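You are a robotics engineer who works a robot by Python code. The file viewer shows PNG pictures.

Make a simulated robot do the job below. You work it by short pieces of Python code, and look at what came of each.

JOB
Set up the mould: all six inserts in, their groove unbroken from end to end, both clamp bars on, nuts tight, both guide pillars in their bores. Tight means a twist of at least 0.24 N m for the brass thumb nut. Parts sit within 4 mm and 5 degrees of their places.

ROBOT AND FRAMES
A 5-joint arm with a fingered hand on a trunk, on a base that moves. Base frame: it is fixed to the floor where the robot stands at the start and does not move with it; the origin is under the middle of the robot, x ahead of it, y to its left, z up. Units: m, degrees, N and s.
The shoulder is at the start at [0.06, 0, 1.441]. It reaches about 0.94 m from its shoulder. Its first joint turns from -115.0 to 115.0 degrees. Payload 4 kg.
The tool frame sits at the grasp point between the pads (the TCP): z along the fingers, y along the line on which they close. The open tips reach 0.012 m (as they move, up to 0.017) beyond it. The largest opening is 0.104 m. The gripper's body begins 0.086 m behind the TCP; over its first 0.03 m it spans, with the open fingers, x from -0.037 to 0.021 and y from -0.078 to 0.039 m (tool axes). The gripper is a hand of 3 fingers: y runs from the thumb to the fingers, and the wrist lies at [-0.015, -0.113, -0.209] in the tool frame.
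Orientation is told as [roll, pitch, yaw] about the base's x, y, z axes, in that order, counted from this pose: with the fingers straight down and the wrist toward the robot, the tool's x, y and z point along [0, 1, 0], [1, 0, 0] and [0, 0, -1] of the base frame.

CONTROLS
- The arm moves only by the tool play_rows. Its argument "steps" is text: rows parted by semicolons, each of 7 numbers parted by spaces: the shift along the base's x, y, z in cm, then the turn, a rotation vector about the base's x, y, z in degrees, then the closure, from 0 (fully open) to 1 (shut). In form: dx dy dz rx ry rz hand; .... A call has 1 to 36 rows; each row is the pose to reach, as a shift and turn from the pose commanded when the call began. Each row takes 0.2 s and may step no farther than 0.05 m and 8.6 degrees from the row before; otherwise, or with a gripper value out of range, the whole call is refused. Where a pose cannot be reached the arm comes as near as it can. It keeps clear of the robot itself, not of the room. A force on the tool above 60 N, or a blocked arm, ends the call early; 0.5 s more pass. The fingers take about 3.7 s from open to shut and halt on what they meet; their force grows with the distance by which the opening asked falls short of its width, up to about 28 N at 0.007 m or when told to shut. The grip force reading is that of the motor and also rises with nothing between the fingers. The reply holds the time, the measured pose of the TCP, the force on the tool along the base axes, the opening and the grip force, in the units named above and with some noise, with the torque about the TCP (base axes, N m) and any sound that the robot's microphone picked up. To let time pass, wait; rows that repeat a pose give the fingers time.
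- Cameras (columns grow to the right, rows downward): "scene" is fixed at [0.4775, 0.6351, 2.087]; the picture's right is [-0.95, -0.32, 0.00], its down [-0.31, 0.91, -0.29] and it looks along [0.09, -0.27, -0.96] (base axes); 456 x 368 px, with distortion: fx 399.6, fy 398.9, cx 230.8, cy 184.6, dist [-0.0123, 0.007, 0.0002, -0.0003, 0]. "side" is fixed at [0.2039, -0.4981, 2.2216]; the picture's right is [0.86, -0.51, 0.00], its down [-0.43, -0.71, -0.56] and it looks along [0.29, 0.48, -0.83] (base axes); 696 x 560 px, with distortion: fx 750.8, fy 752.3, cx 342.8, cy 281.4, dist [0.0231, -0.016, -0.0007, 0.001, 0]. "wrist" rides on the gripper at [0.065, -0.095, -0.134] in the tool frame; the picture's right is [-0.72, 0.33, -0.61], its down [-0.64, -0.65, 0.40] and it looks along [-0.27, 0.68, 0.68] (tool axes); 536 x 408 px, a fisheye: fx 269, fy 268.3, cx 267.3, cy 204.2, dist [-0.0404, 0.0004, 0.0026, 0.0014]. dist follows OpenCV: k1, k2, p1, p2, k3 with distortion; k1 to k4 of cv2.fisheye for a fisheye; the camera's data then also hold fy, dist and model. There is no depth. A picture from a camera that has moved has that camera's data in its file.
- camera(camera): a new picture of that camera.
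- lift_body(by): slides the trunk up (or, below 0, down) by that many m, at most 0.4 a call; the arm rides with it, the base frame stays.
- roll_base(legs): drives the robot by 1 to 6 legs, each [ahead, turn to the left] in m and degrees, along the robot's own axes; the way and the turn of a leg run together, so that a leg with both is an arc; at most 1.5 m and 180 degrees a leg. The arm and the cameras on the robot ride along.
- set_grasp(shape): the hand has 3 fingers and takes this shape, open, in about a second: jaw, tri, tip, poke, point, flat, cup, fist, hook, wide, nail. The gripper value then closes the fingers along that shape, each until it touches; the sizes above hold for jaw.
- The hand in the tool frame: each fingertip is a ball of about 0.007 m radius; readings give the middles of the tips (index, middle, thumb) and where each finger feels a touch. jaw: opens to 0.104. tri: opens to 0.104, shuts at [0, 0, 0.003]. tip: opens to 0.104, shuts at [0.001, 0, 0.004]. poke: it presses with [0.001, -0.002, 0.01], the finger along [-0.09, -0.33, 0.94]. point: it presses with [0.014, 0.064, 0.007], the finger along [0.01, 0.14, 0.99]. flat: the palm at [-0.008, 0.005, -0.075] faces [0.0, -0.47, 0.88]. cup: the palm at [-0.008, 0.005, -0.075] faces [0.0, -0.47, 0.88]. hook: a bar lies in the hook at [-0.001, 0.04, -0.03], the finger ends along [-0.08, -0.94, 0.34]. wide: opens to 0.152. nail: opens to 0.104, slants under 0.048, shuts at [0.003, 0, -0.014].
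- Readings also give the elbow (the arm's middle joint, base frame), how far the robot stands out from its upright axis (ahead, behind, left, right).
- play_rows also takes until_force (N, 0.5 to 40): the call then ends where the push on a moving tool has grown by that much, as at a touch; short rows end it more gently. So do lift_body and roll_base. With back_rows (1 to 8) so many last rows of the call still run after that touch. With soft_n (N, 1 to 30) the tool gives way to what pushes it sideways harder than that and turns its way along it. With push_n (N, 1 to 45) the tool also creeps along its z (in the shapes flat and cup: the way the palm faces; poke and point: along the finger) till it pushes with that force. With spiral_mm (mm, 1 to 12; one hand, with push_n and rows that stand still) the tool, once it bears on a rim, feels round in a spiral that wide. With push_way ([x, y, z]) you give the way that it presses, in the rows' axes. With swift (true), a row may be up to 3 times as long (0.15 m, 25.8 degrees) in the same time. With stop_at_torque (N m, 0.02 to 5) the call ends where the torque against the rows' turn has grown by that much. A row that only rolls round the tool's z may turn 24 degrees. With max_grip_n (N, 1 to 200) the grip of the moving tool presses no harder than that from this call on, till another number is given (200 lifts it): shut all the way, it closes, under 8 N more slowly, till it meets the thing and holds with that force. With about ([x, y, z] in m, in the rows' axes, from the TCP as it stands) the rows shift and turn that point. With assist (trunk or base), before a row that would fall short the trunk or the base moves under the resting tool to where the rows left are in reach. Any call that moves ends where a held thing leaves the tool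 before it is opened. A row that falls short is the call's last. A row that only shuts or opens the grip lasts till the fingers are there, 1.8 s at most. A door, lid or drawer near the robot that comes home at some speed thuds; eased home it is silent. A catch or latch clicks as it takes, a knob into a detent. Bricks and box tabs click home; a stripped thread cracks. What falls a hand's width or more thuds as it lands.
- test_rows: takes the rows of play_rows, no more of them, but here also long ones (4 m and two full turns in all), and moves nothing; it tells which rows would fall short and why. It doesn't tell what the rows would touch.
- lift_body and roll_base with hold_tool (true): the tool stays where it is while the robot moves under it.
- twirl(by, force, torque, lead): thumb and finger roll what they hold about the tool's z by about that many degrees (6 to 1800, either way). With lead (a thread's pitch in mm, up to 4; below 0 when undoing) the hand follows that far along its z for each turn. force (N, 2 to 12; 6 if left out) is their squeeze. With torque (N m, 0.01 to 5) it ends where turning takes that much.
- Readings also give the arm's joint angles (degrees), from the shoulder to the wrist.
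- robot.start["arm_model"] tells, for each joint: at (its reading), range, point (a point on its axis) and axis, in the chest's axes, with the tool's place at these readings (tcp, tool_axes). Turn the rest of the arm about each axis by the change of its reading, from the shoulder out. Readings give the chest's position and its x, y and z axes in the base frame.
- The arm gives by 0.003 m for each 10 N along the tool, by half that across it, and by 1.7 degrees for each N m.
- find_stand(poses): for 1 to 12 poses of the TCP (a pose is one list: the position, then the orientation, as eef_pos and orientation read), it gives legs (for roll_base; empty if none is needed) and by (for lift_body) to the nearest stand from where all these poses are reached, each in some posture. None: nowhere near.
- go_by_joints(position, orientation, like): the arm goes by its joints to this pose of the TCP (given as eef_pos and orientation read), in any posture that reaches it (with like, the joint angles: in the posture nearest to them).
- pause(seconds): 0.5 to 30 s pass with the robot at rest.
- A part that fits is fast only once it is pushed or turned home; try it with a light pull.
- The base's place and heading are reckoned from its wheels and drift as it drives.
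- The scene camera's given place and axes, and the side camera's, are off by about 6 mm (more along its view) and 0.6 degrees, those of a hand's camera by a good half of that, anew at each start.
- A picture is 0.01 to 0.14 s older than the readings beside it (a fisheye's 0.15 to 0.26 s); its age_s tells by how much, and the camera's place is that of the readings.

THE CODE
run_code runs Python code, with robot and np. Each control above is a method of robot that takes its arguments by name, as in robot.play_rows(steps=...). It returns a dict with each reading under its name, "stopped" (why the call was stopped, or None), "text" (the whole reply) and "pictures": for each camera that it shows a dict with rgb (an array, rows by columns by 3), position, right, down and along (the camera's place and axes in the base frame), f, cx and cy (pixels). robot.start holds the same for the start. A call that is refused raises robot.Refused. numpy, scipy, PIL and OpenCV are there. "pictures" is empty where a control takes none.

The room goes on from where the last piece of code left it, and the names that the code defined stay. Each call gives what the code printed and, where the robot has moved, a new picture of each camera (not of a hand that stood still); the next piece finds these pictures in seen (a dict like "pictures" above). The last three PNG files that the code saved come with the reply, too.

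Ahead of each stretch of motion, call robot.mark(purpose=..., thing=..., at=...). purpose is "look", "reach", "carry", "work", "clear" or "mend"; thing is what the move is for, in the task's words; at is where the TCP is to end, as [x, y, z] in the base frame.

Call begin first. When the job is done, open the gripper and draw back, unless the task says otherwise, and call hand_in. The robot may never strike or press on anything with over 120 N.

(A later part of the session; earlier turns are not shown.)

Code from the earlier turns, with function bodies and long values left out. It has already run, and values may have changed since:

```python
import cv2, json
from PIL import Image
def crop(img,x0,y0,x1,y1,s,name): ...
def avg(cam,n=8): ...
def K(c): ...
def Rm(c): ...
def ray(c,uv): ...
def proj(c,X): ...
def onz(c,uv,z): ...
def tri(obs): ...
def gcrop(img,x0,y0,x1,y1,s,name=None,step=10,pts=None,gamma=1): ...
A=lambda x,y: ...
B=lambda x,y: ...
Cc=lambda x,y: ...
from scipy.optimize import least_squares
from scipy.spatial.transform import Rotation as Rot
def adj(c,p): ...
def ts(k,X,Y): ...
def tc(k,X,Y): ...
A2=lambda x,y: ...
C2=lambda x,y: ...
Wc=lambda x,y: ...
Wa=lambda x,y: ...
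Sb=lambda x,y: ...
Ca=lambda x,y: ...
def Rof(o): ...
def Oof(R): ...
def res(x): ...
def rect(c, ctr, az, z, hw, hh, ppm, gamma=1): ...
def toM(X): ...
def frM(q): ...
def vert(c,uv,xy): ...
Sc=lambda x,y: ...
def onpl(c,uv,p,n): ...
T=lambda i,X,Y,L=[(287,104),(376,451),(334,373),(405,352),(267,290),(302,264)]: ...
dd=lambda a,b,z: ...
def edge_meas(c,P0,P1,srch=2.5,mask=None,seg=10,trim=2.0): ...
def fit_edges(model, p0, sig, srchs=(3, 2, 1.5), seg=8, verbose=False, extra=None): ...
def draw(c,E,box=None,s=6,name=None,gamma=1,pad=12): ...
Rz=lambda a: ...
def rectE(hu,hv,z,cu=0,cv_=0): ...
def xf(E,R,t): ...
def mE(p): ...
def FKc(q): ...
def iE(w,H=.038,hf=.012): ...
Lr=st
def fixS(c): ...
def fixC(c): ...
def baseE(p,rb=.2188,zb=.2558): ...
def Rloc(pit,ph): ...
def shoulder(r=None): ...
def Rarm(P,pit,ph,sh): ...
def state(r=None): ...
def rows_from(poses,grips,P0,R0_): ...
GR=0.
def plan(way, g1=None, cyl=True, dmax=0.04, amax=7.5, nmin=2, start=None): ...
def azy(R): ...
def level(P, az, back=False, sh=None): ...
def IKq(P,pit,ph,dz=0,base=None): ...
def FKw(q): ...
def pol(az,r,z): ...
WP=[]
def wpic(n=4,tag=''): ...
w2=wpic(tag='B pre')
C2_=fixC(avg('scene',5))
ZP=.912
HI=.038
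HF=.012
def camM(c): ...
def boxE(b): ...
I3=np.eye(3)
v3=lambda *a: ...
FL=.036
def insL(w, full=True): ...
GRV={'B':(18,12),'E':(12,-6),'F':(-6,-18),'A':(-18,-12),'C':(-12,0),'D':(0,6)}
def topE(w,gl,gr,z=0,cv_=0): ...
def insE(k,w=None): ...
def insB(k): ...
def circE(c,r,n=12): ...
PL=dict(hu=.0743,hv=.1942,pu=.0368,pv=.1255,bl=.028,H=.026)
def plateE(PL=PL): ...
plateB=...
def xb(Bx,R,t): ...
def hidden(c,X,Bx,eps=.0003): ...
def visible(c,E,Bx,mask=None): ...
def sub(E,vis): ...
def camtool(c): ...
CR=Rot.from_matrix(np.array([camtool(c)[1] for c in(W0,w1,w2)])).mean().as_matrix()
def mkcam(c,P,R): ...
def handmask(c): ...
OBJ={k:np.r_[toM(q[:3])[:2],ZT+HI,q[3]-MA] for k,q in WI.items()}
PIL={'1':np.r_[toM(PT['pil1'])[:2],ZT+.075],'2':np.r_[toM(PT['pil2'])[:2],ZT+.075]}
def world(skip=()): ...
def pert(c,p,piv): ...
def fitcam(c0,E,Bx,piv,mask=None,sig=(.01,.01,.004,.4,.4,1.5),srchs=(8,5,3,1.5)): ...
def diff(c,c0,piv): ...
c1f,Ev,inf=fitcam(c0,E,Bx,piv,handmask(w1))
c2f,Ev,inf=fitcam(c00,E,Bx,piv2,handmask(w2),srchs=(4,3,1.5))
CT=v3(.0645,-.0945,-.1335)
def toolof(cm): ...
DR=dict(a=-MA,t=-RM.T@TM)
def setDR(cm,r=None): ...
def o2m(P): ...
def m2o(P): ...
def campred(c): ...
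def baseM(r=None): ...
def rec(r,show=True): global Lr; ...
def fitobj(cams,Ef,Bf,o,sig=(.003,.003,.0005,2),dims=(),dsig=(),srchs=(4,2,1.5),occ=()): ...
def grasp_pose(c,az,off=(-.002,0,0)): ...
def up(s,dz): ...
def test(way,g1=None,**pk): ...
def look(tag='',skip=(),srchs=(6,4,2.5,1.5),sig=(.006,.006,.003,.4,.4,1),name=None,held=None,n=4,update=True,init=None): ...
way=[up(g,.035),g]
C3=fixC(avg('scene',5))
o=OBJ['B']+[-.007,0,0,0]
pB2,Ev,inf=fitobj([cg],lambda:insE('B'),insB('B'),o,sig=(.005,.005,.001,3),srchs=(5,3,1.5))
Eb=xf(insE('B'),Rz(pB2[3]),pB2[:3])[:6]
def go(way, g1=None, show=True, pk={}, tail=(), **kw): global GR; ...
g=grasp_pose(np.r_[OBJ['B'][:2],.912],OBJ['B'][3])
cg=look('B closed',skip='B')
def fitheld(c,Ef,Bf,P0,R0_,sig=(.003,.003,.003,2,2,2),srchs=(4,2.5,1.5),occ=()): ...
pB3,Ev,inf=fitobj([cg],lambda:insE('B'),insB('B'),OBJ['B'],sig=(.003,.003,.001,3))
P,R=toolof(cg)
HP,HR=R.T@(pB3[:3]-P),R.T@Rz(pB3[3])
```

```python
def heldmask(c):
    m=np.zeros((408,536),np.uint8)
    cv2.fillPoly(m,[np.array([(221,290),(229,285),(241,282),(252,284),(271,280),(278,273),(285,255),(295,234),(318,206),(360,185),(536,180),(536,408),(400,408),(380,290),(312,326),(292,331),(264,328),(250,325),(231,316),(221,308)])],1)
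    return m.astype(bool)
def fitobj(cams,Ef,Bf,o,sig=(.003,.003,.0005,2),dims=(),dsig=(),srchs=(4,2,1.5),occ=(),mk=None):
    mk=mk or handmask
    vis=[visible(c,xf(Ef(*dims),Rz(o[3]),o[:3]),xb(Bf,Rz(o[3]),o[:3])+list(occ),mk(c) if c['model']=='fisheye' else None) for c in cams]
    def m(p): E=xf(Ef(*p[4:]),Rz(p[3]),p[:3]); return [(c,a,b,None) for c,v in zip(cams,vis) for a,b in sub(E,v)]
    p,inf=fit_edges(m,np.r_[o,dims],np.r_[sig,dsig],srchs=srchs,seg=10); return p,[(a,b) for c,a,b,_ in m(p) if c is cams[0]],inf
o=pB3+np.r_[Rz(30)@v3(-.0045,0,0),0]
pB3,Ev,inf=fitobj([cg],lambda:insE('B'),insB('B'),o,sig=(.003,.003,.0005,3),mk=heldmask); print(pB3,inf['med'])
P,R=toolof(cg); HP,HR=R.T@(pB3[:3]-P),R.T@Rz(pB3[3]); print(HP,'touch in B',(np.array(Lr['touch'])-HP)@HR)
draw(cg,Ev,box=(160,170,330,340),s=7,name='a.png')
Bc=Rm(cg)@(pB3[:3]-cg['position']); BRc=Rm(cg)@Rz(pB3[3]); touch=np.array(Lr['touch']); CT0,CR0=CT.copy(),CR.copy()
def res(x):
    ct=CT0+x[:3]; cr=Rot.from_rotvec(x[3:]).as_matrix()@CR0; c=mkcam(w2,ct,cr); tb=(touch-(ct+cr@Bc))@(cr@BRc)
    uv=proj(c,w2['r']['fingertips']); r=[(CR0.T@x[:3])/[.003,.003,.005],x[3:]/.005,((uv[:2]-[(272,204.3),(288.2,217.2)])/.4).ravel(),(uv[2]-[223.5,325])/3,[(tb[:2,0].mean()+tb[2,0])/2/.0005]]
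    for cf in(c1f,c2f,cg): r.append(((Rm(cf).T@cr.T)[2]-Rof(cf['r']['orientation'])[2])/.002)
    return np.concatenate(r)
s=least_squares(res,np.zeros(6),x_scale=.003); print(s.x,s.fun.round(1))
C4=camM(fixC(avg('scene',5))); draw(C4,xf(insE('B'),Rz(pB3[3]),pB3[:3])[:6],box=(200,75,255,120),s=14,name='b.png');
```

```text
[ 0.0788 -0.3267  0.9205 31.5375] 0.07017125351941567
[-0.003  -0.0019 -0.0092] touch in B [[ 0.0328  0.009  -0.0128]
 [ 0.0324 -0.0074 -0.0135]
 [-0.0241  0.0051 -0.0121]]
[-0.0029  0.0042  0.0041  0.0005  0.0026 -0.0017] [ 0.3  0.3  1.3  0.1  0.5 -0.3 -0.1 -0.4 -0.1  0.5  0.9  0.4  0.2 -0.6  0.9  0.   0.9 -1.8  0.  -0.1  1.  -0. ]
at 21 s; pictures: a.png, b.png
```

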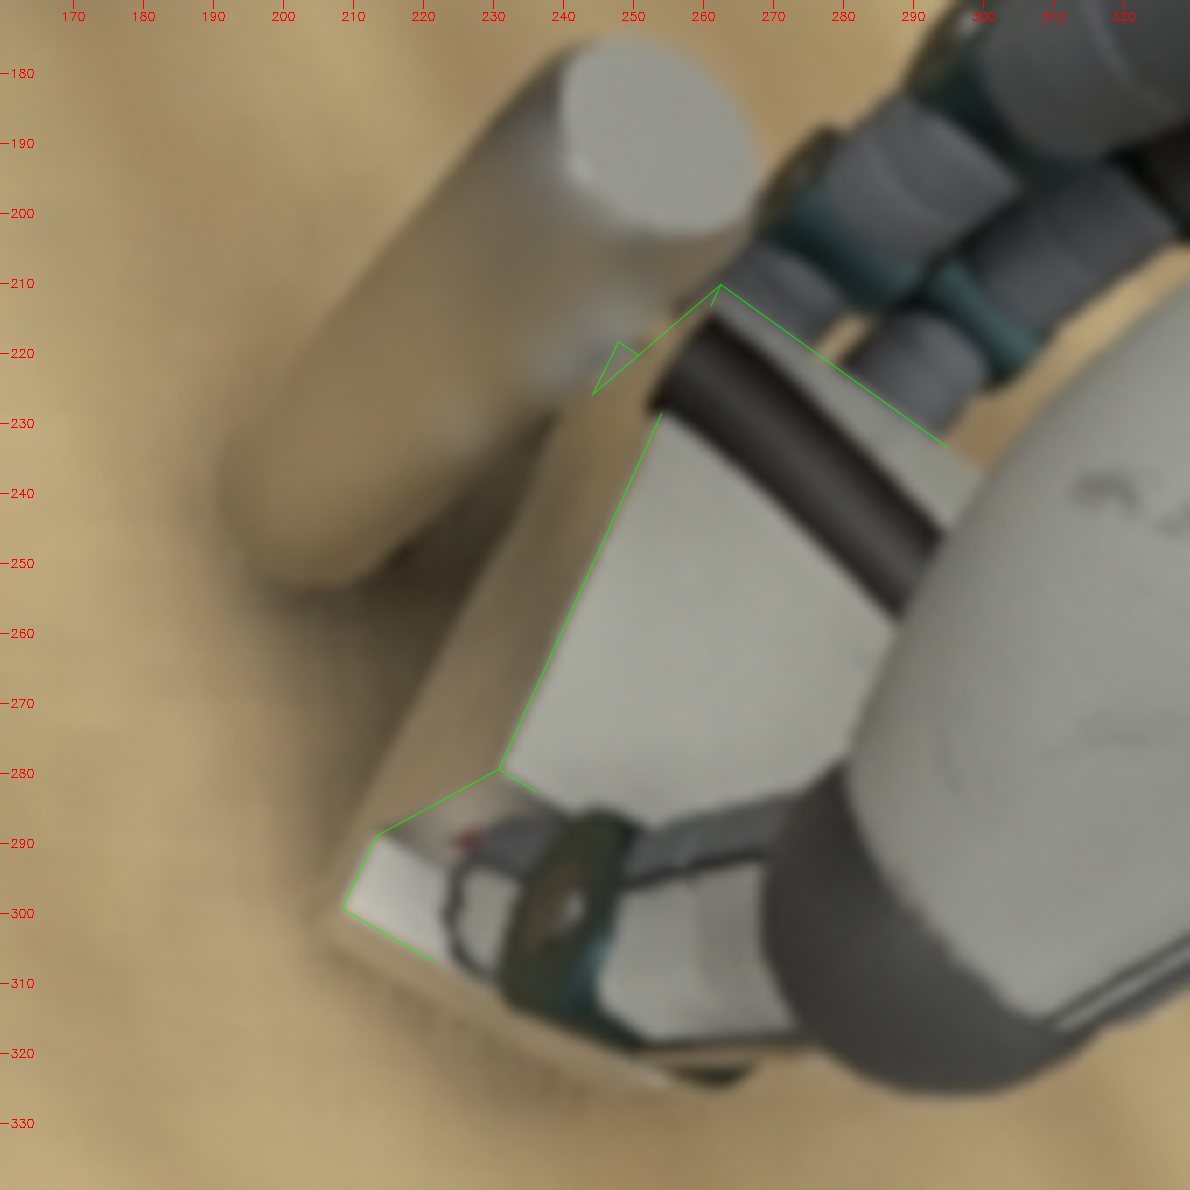

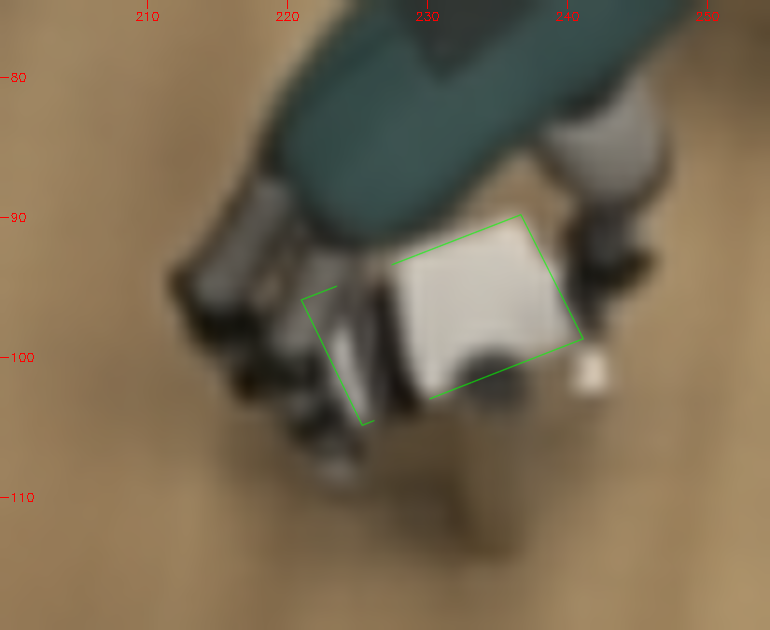

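```python
CT=CT0+s.x[:3]; CR=Rot.from_rotvec(s.x[3:]).as_matrix()@CR0
setDR(cg); P,R=toolof(cg); HP,HR=R.T@(pB3[:3]-P),R.T@Rz(pB3[3]); OBJ.pop('B')
WD={'A':.0322,'B':.036,'C':.0467,'D':.040,'E':.050,'F':.0432}
AXT=v3(0,.6018,.7986); WRT=v3(-.015,-.113,-.209)
def tool_for(Po,Ro): R=Ro@HR.T; return Po-R@HP,R
def stand_leg(P,R,back=False,turn=0.):
    # way along the lane (with an optional turn) that puts the shoulder in the arm plane this tool pose needs
    a=(R@AXT)[:2]; a/=np.linalg.norm(a); w=(P+R@WRT)[:2]; b=baseM(); n=v3(-a[1],a[0])
    hm=np.radians(b[2]+turn/2); h1=np.radians(b[2]+turn); d=v3(np.cos(hm),np.sin(hm))*np.sinc(np.radians(turn)/2/np.pi); s0=b[:2]+.06*v3(np.cos(h1),np.sin(h1))
    L=((w-s0)@n)/(d@n); sh=s0+L*d; az=np.degrees(np.arctan2(*(w-sh)[::-1]))
    print('leg %.3f turn %.1f base'%(L,turn),(b[:2]+L*d).round(3),'head %.1f arm az %.1f joint1 %.1f r %.3f wrist r %.3f'%(b[2]+turn,az,b[2]+turn-az,np.linalg.norm(P[:2]-sh),np.linalg.norm(w-sh)))
    return [float(L),float(turn)]
def place_pose(Po,yaw=0.,ref=v3(0,0,-.032),wy=3.):
    # arm state that puts the held thing at Po/yaw (plate frame) as nearly as five joints allow
    sh=shoulder(); Ro=Rz(yaw-DR['a']); Pr=m2o(Po)+Ro@ref; Rt=Ro@HR.T; P=m2o(Po)-Rt@HP; x=level(P,azy(Rt))
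    for i in range(3):
        e=lambda x:Rot.from_matrix(Ro.T@Rarm(P,x[0],x[1],sh)@HR).as_rotvec(degrees=True)
        x=least_squares(lambda x:e(x)*[1,1,wy],x).x; R=Rarm(P,x[0],x[1],sh); P=Pr-R@(HP+HR@ref)
    place_pose.err=e(x); return P,x[0],x[1]
vB=.1255-WD['B']/2
leg=stand_leg(*tool_for(v3(0,vB-.002,ZP+.026),I3))
robot.mark(purpose='carry',thing='first insert',at=m2o(tool_for(v3(0,vB,ZP+.026),I3)[0]).tolist())
s0=state(); side=-Rof(Lr['orientation'])[:,0]*[1,1,0]
way=[(s0[0]+v3(0,0,.02)+side*.002,s0[1],s0[2]),(s0[0]+v3(0,0,.11)+side*.01,s0[1],s0[2])]
if test(way,dmax=.025): go(way,pk=dict(dmax=.025))
if Lr['stopped'] is None and Lr['gripper_width']>.04:
    rec(robot.roll_base(legs=[leg])); print(baseM())
    cf=look('B stand',held=xb(insB('B'),HR,HP),sig=(.012,.012,.003,.4,.4,1.5),srchs=(9,6,3,1.5),name='a.png',update=False)
```

```text
leg 0.780 turn 0.0 base [-0.407 -0.009] head 88.4 arm az 5.6 joint1 82.7 r 0.408 wrist r 0.290
t 22.3 M [  77.3 -330.1 1027.3] o [5.8, 0.0, 39.3] F [-0.2, -0.1, -2.4] T [0.02, 0.02, 0.02] w 0.0464 g 28.3 q [51.7, 53.3, 92.7, -3.4, 9.6] stop None
    {'touch': [[0.0056, 0.0298, 0.0043], [-0.0112, 0.0292, 0.0033], [0.0, -0.0262, 0.003]], "joints allow a turn about the tool's z of": [0.0, 0.0]}
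t 26.3 M [  98.4  440.4 1028.1] o [5.8, -0.1, 39.4] F [-0.4, 0.1, -1.9] T [0.02, 0.02, 0.01] w 0.0463 g 27.9 q [51.7, 53.4, 92.6, -3.4, 9.6] stop None
    {'touch': [[0.0066, 0.0296, 0.004], [-0.0116, 0.0299, 0.0033], [0.0006, -0.0265, 0.0036]]}
[-0.4076 -0.0162 88.27  ]
look B stand [  9.13 -11.38  -0.88   0.02   0.06  -0.34] med 0.03 n 20 sd [2.25 0.6  1.88 0.31 0.37 0.19]
at 26 s; pictures: scene, wrist, side, a.png
```

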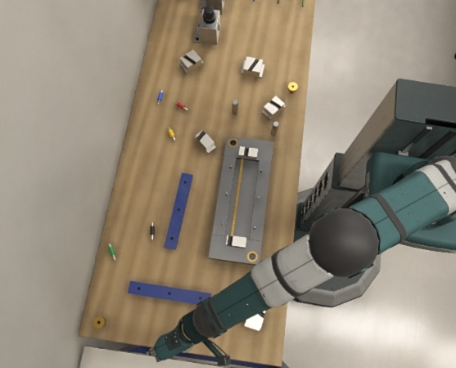

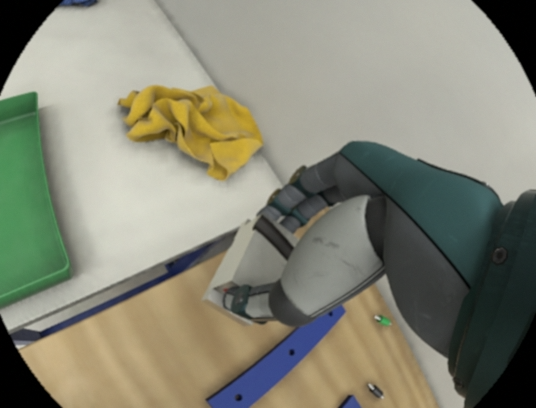

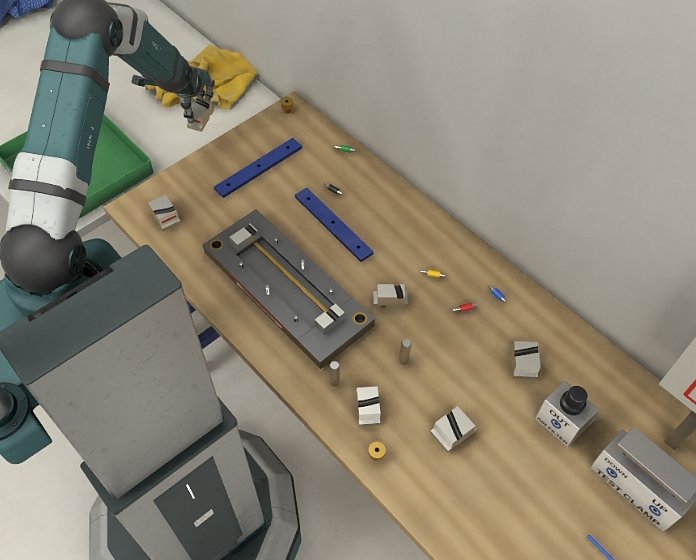

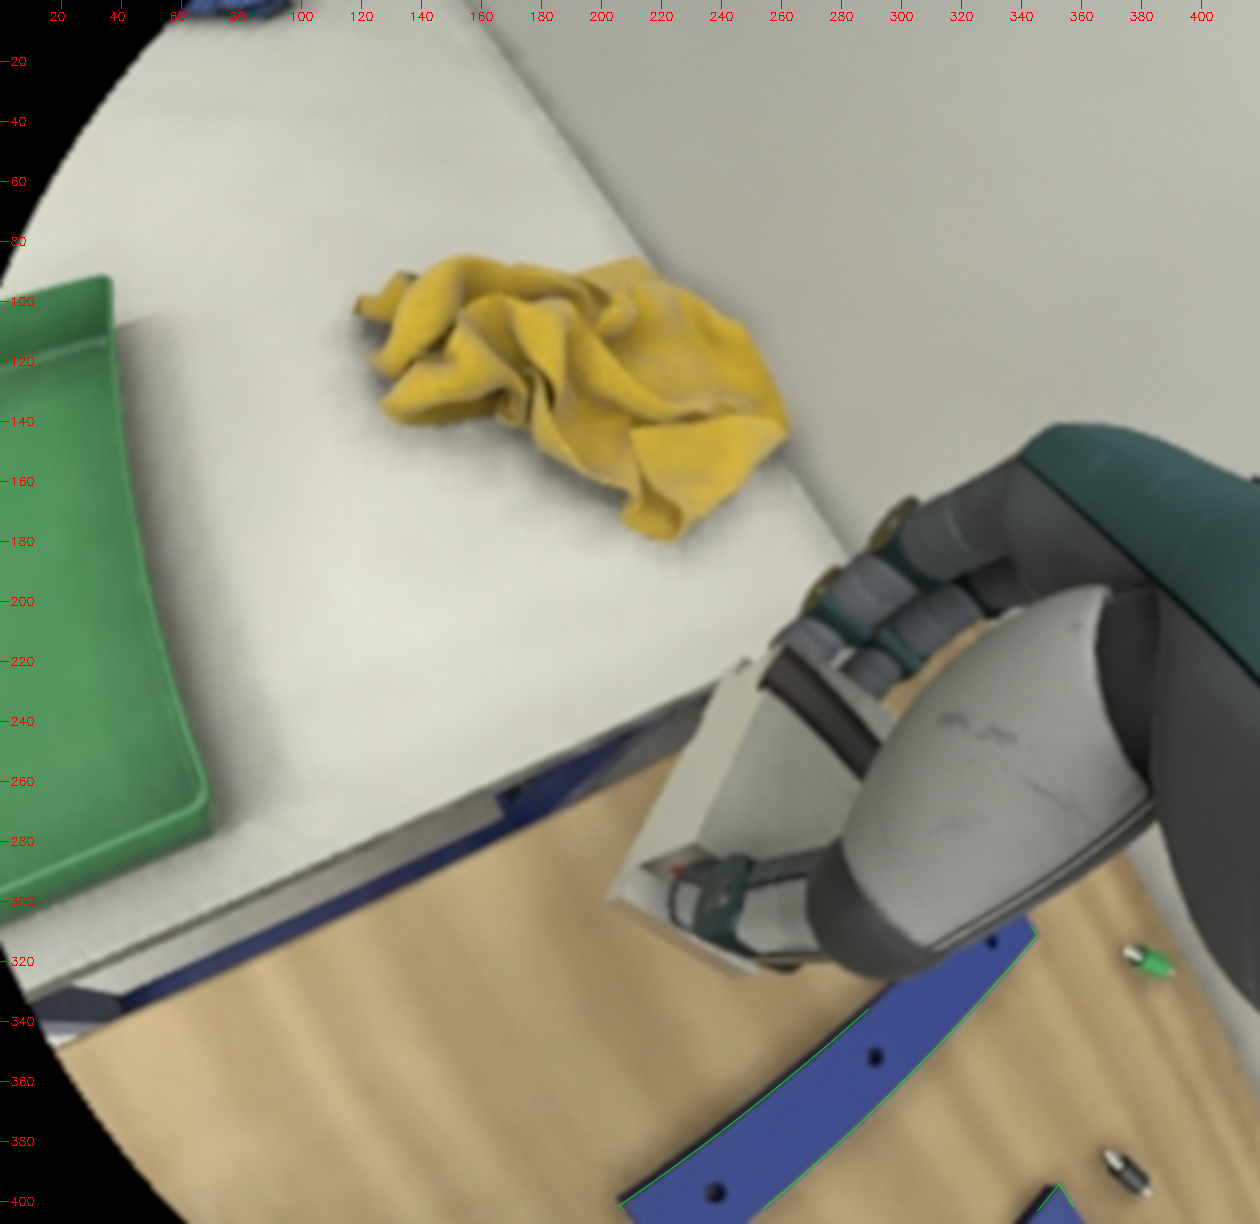

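```python
setDR(cf)
def heldE(k):
    w=WD[k]; E=insE(k)
    for t in(-1,1):
        E+=[(v3(-FL,t*w/2,-HI),v3(.009,t*w/2,-HI)),(v3(.023,t*w/2,-HI),v3(FL,t*w/2,-HI))]
        E+=[(v3(t*FL,-w/2,-HI),v3(t*FL,w/2,-HI))]
    return E
def fitheld(c,Ef,Bf,P0,R0_,sig=(.001,.001,.001,1,1,1),srchs=(3,2,1.5),occ=(),half=.028,mk=None):
    ct=mkcam(c,CT,CR); vis=visible(ct,xf(Ef,R0_,P0),xb(Bf,R0_,P0)+list(occ),(mk or heldmask)(c))
    ps=lambda p:(Rot.from_rotvec(p[3:],degrees=True).as_matrix()@R0_,P0+p[:3])
    p,inf=fit_edges(lambda p:[(ct,a,b,None) for a,b in sub(xf(Ef,*ps(p)),vis)],np.zeros(6),sig,srchs=srchs,seg=8)
    print('held',(p*[1e3,1e3,1e3,1,1,1]).round(2),'sd',(inf['sd']*[1e3,1e3,1e3,1,1,1]).round(2),'med %.2f n %d'%(inf['med'],inf['n']))
    R,P=ps(p); return P,R,ct,sub(xf(Ef,R,P),vis)
def heldM(cf,hp=None,hr=None):
    hp=HP if hp is None else hp; hr=HR if hr is None else hr; P,R=toolof(cf); Po=P+R@hp; Ro=R@hr
    print('in plate: top',(Po*1000).round(2),'foot',((Po+Ro@v3(0,0,-HI))*1000).round(2),'rot',Rot.from_matrix(Ro).as_rotvec(degrees=True).round(2)); return Po,Ro
hp,hr,ct,Ev=fitheld(cf,heldE('B'),insB('B'),HP,HR); draw(ct,Ev,name='a.png',s=8)
g=place_pose(v3(0,vB-.004,.946+HI)); print(g,place_pose.err,IKq(*g))
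way=[(g[0]+(state()[0]-g[0])*[.2,.2,.6],g[1],g[2]),g]
if test(way):
    go(way,tail=[None])
    cf=look('B preplace',held=xb(insB('B'),HR,HP),name='b.png')
    hp,hr,ct,Ev=fitheld(cf,heldE('B'),insB('B'),HP,HR); draw(ct,Ev,name='c.png',s=8); heldM(cf); heldM(cf,hp,hr)
```

```text
held [-0.95  0.02  1.31 -0.84  2.18  0.45] sd [0.14 0.2  0.35 0.25 0.16 0.17] med 0.13 n 33
(array([0.5257, 0.426 , 0.9773]), np.float64(142.64631749883787), np.float64(11.505315841644927)) [1.2851 0.1759 0.1   ] (array([ 80.5603,  46.2445, 137.504 , -41.1022,  11.5053]), np.float64(3.212593942373509e-10))
t 28.7 M [ -3.2 107.8 978.3] o [7.2, 0.3, 9.1] F [1.3, -0.8, -2.3] T [-0.01, 0.0, -0.01] w 0.0459 g 27.8 q [80.2, 46.3, 137.9, -41.5, 11.9] stop None
    {'touch': [[0.0058, 0.0289, 0.0045], [-0.0102, 0.0293, 0.003], [0.001, -0.0271, 0.0034]], "joints allow a turn about the tool's z of": [0.0, 0.0]}
look B preplace [ 1.33 10.33  4.71 -0.11 -0.07  0.89] med 0.19 n 125 sd [0.07 0.1  0.17 0.04 0.06 0.03]
held [ 0.05 -0.47  1.   -1.01  1.09  1.25] sd [0.12 0.17 0.26 0.24 0.2  0.18] med 0.11 n 33
in plate: top [  0.36 112.11 987.1 ] foot [  0.21 113.05 949.12] rot [1.41 0.2  0.99]
in plate: top [ -0.11 112.29 986.12] foot [  0.35 113.93 948.16] rot [ 2.48 -0.69 -0.37]
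at 29 s; pictures: scene, wrist, side, a.png, b.png, c.png
```

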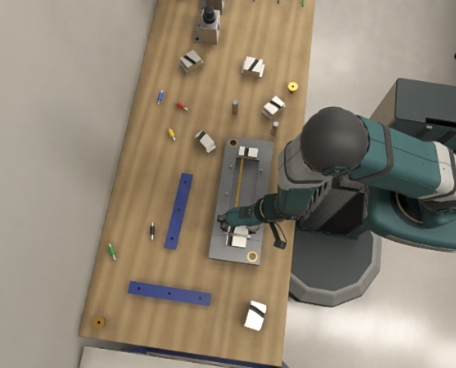

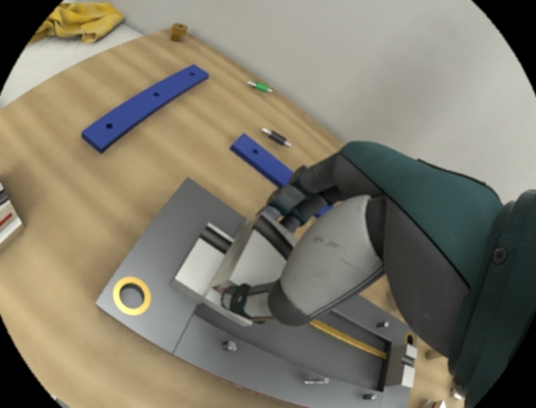

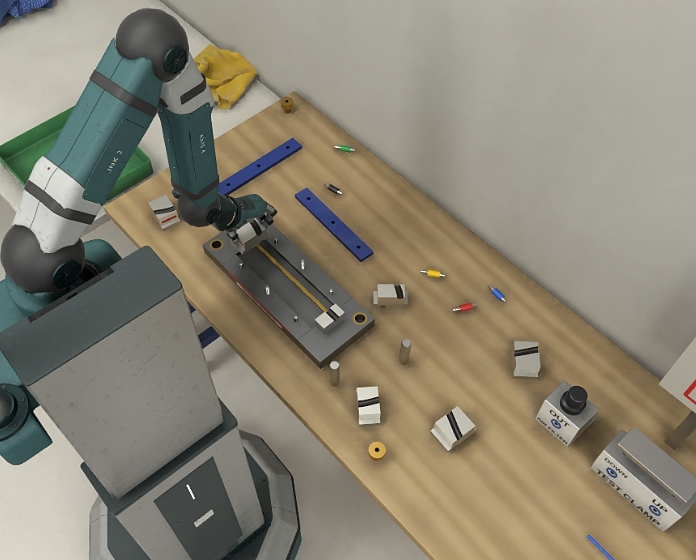

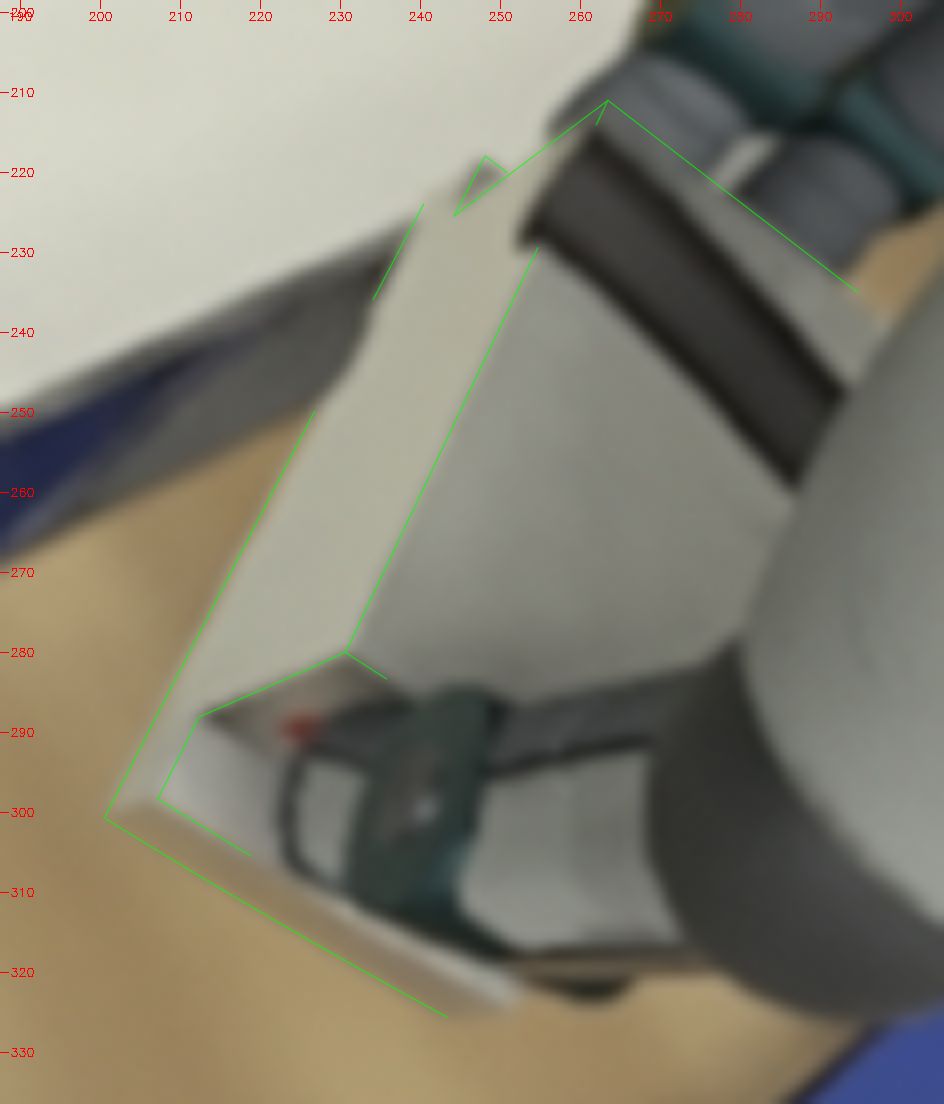

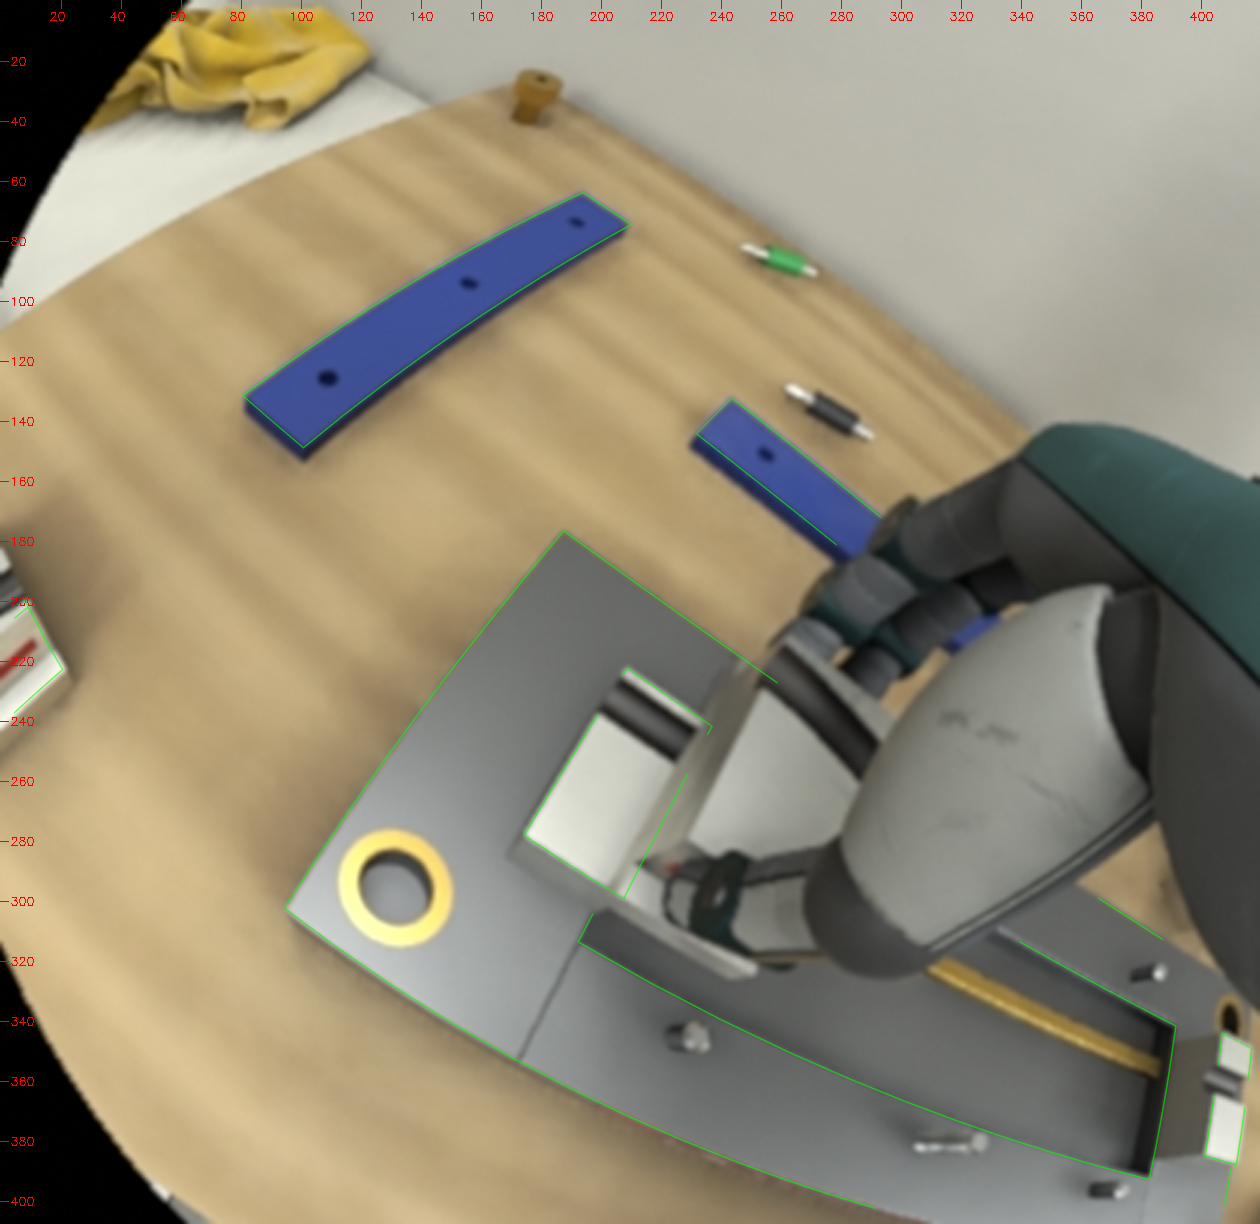

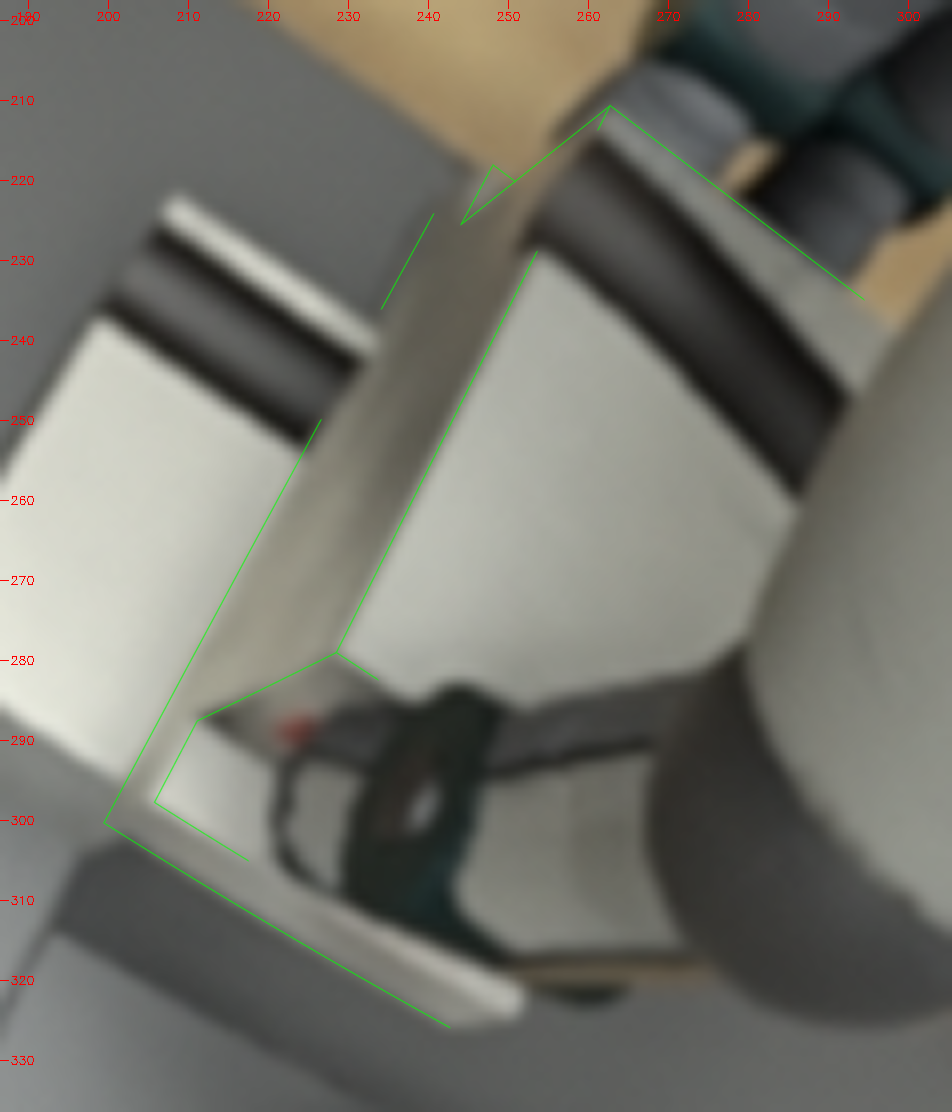

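```python
cpl=cf
def plE2(d):
    P_=dict(PL); P_.update(hu=d[0],pu=d[1],pv=d[2],bl=d[3],H=d[4]); return plateE(P_)+[(v3(d[5],-.12,ZP-.012+d[7]),v3(d[5],.12,ZP-.012+d[7])),(v3(d[6],-.12,ZP-.012),v3(d[6],.12,ZP-.012)),(v3(-.03,-d[2],ZP-d[8]),v3(.005,-d[2],ZP-d[8]))]
d0=v3(.0743,.0368,.1255,.028,.026,.020,.012,.004,.012)
P,R=toolof(cf); Bx=plateB+[(r,t,h+.002) for r,t,h in xb(xb(insB('B'),hr,hp),R,P)]
vis=visible(cf,plE2(d0),Bx,handmask(cf))
p,inf=fit_edges(lambda p:(lambda cc:[(cc,a,b,None) for a,b in sub(plE2(p[6:]),vis)])(pert(cf,p[:6],P)),np.r_[np.zeros(6),d0],[.002]*3+[.2,.2,.5]+[.0003,.001,.001,.001,.001,.001,.001,.001,.002],srchs=(2.5,1.5,1.2))
print(p,inf['sd'],inf['med']); c_=pert(cf,p[:6],P); draw(c_,sub(plE2(p[6:]),vis),box=(160,200,430,408),s=5,name='a.png')
def heldE(k,ch=.002,fl=None,hf=None):
    w=WD[k]; fl=fl or FL; zf=-(HI-(hf or HF)); E=topE(w,*GRV[k])
    for s in(-1,1):
        E.append((v3(s*fl,-w/2,zf),v3(s*fl,w/2,zf)))
        for t in(-1,1): E+=[(v3(s*.028,t*w/2,0),v3(s*.028,t*w/2,zf)),(v3(s*.028,t*w/2,zf),v3(s*fl,t*w/2,zf))]
        E+=[(v3(-fl,s*w/2,-HI+ch),v3(.009,s*w/2,-HI+ch)),(v3(.023,s*w/2,-HI+ch),v3(fl,s*w/2,-HI+ch)),(v3(s*fl,-w/2,-HI+ch),v3(s*fl,w/2,-HI+ch))]
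    return E
for c in(WP[-2],WP[-1]):
    ct=mkcam(c,CT,CR); vis=visible(ct,xf(heldE('B'),hr,hp),xb(insB('B'),hr,hp),heldmask(c))
    ps=lambda p:(Rot.from_rotvec(p[3:6],degrees=True).as_matrix()@HR,HP+p[:3]); tch=np.array(c['r']['touch'])
    def ex(p): R_,P_=ps(p); t=(tch-P_)@R_; return np.array([(t[:2,0].mean()+t[2,0])/2/.0005])
    p,inf=fit_edges(lambda p:[(ct,a,b,None) for a,b in sub(xf(heldE('B',*p[6:]),*ps(p)),vis)],np.r_[np.zeros(6),.002,FL,HF],[.001]*3+[1,1,2,.003,.0005,.001],srchs=(3,2,1.5),extra=ex)
    print(p,inf['sd'],inf['med'],ex(p),c['r']['fingertips'])
hr,hp=ps(p); heldM(c_,hp,hr); draw(ct,sub(xf(heldE('B',*p[6:]),hr,hp),vis),name='b.png',s=8)
S4=camM(fixS(avg('side',5))); C4=camM(fixC(avg('scene',5))); Po,Ro=heldM(c_,hp,hr)
Image.fromarray(np.hstack([draw(S4,xf(heldE('B'),Ro,Po),box=(220,200,285,260),s=12),draw(C4,xf(heldE('B'),Ro,Po),box=(215,205,263,253),s=15)])).save('c.png')
```

```text
[ 0.0005  0.0007 -0.0004 -0.3245  0.2499 -0.1178  0.0742  0.0365  0.1261  0.0281  0.0267  0.0211  0.0146  0.0044  0.0113] [0.0002 0.0002 0.0004 0.1218 0.1778 0.0434 0.0001 0.0001 0.0003 0.0003 0.0003 0.0006 0.0002 0.0011 0.0003] 0.11414388649121948
[-0.0005 -0.0008  0.0002 -0.2506  2.8365  0.7813  0.0021  0.0359  0.012 ] [0.0002 0.0004 0.0005 0.3645 0.308  0.1937 0.0007 0.0003 0.0006] 0.0700393908743855 [0.3928] [[0.0057, 0.0336, 0.0042], [-0.0095, 0.0342, 0.0043], [-0.0004, -0.0311, 0.0033]]
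[ 0.0005 -0.0012  0.     -0.3788  1.5052  1.489   0.0018  0.0359  0.0121] [0.0002 0.0003 0.0005 0.3863 0.3007 0.1855 0.0008 0.0003 0.0007] 0.10912553986125811 [-0.2651] [[0.0057, 0.0336, 0.0042], [-0.0096, 0.0344, 0.003], [0.0009, -0.0308, 0.003]]
in plate: top [ -0.27 113.31 986.82] foot [ -0.39 115.02 948.86] rot [ 2.58  0.2  -0.66]
in plate: top [ -0.27 113.31 986.82] foot [ -0.39 115.02 948.86] rot [ 2.58  0.2  -0.66]
at 29 s; pictures: a.png, b.png, c.png
```

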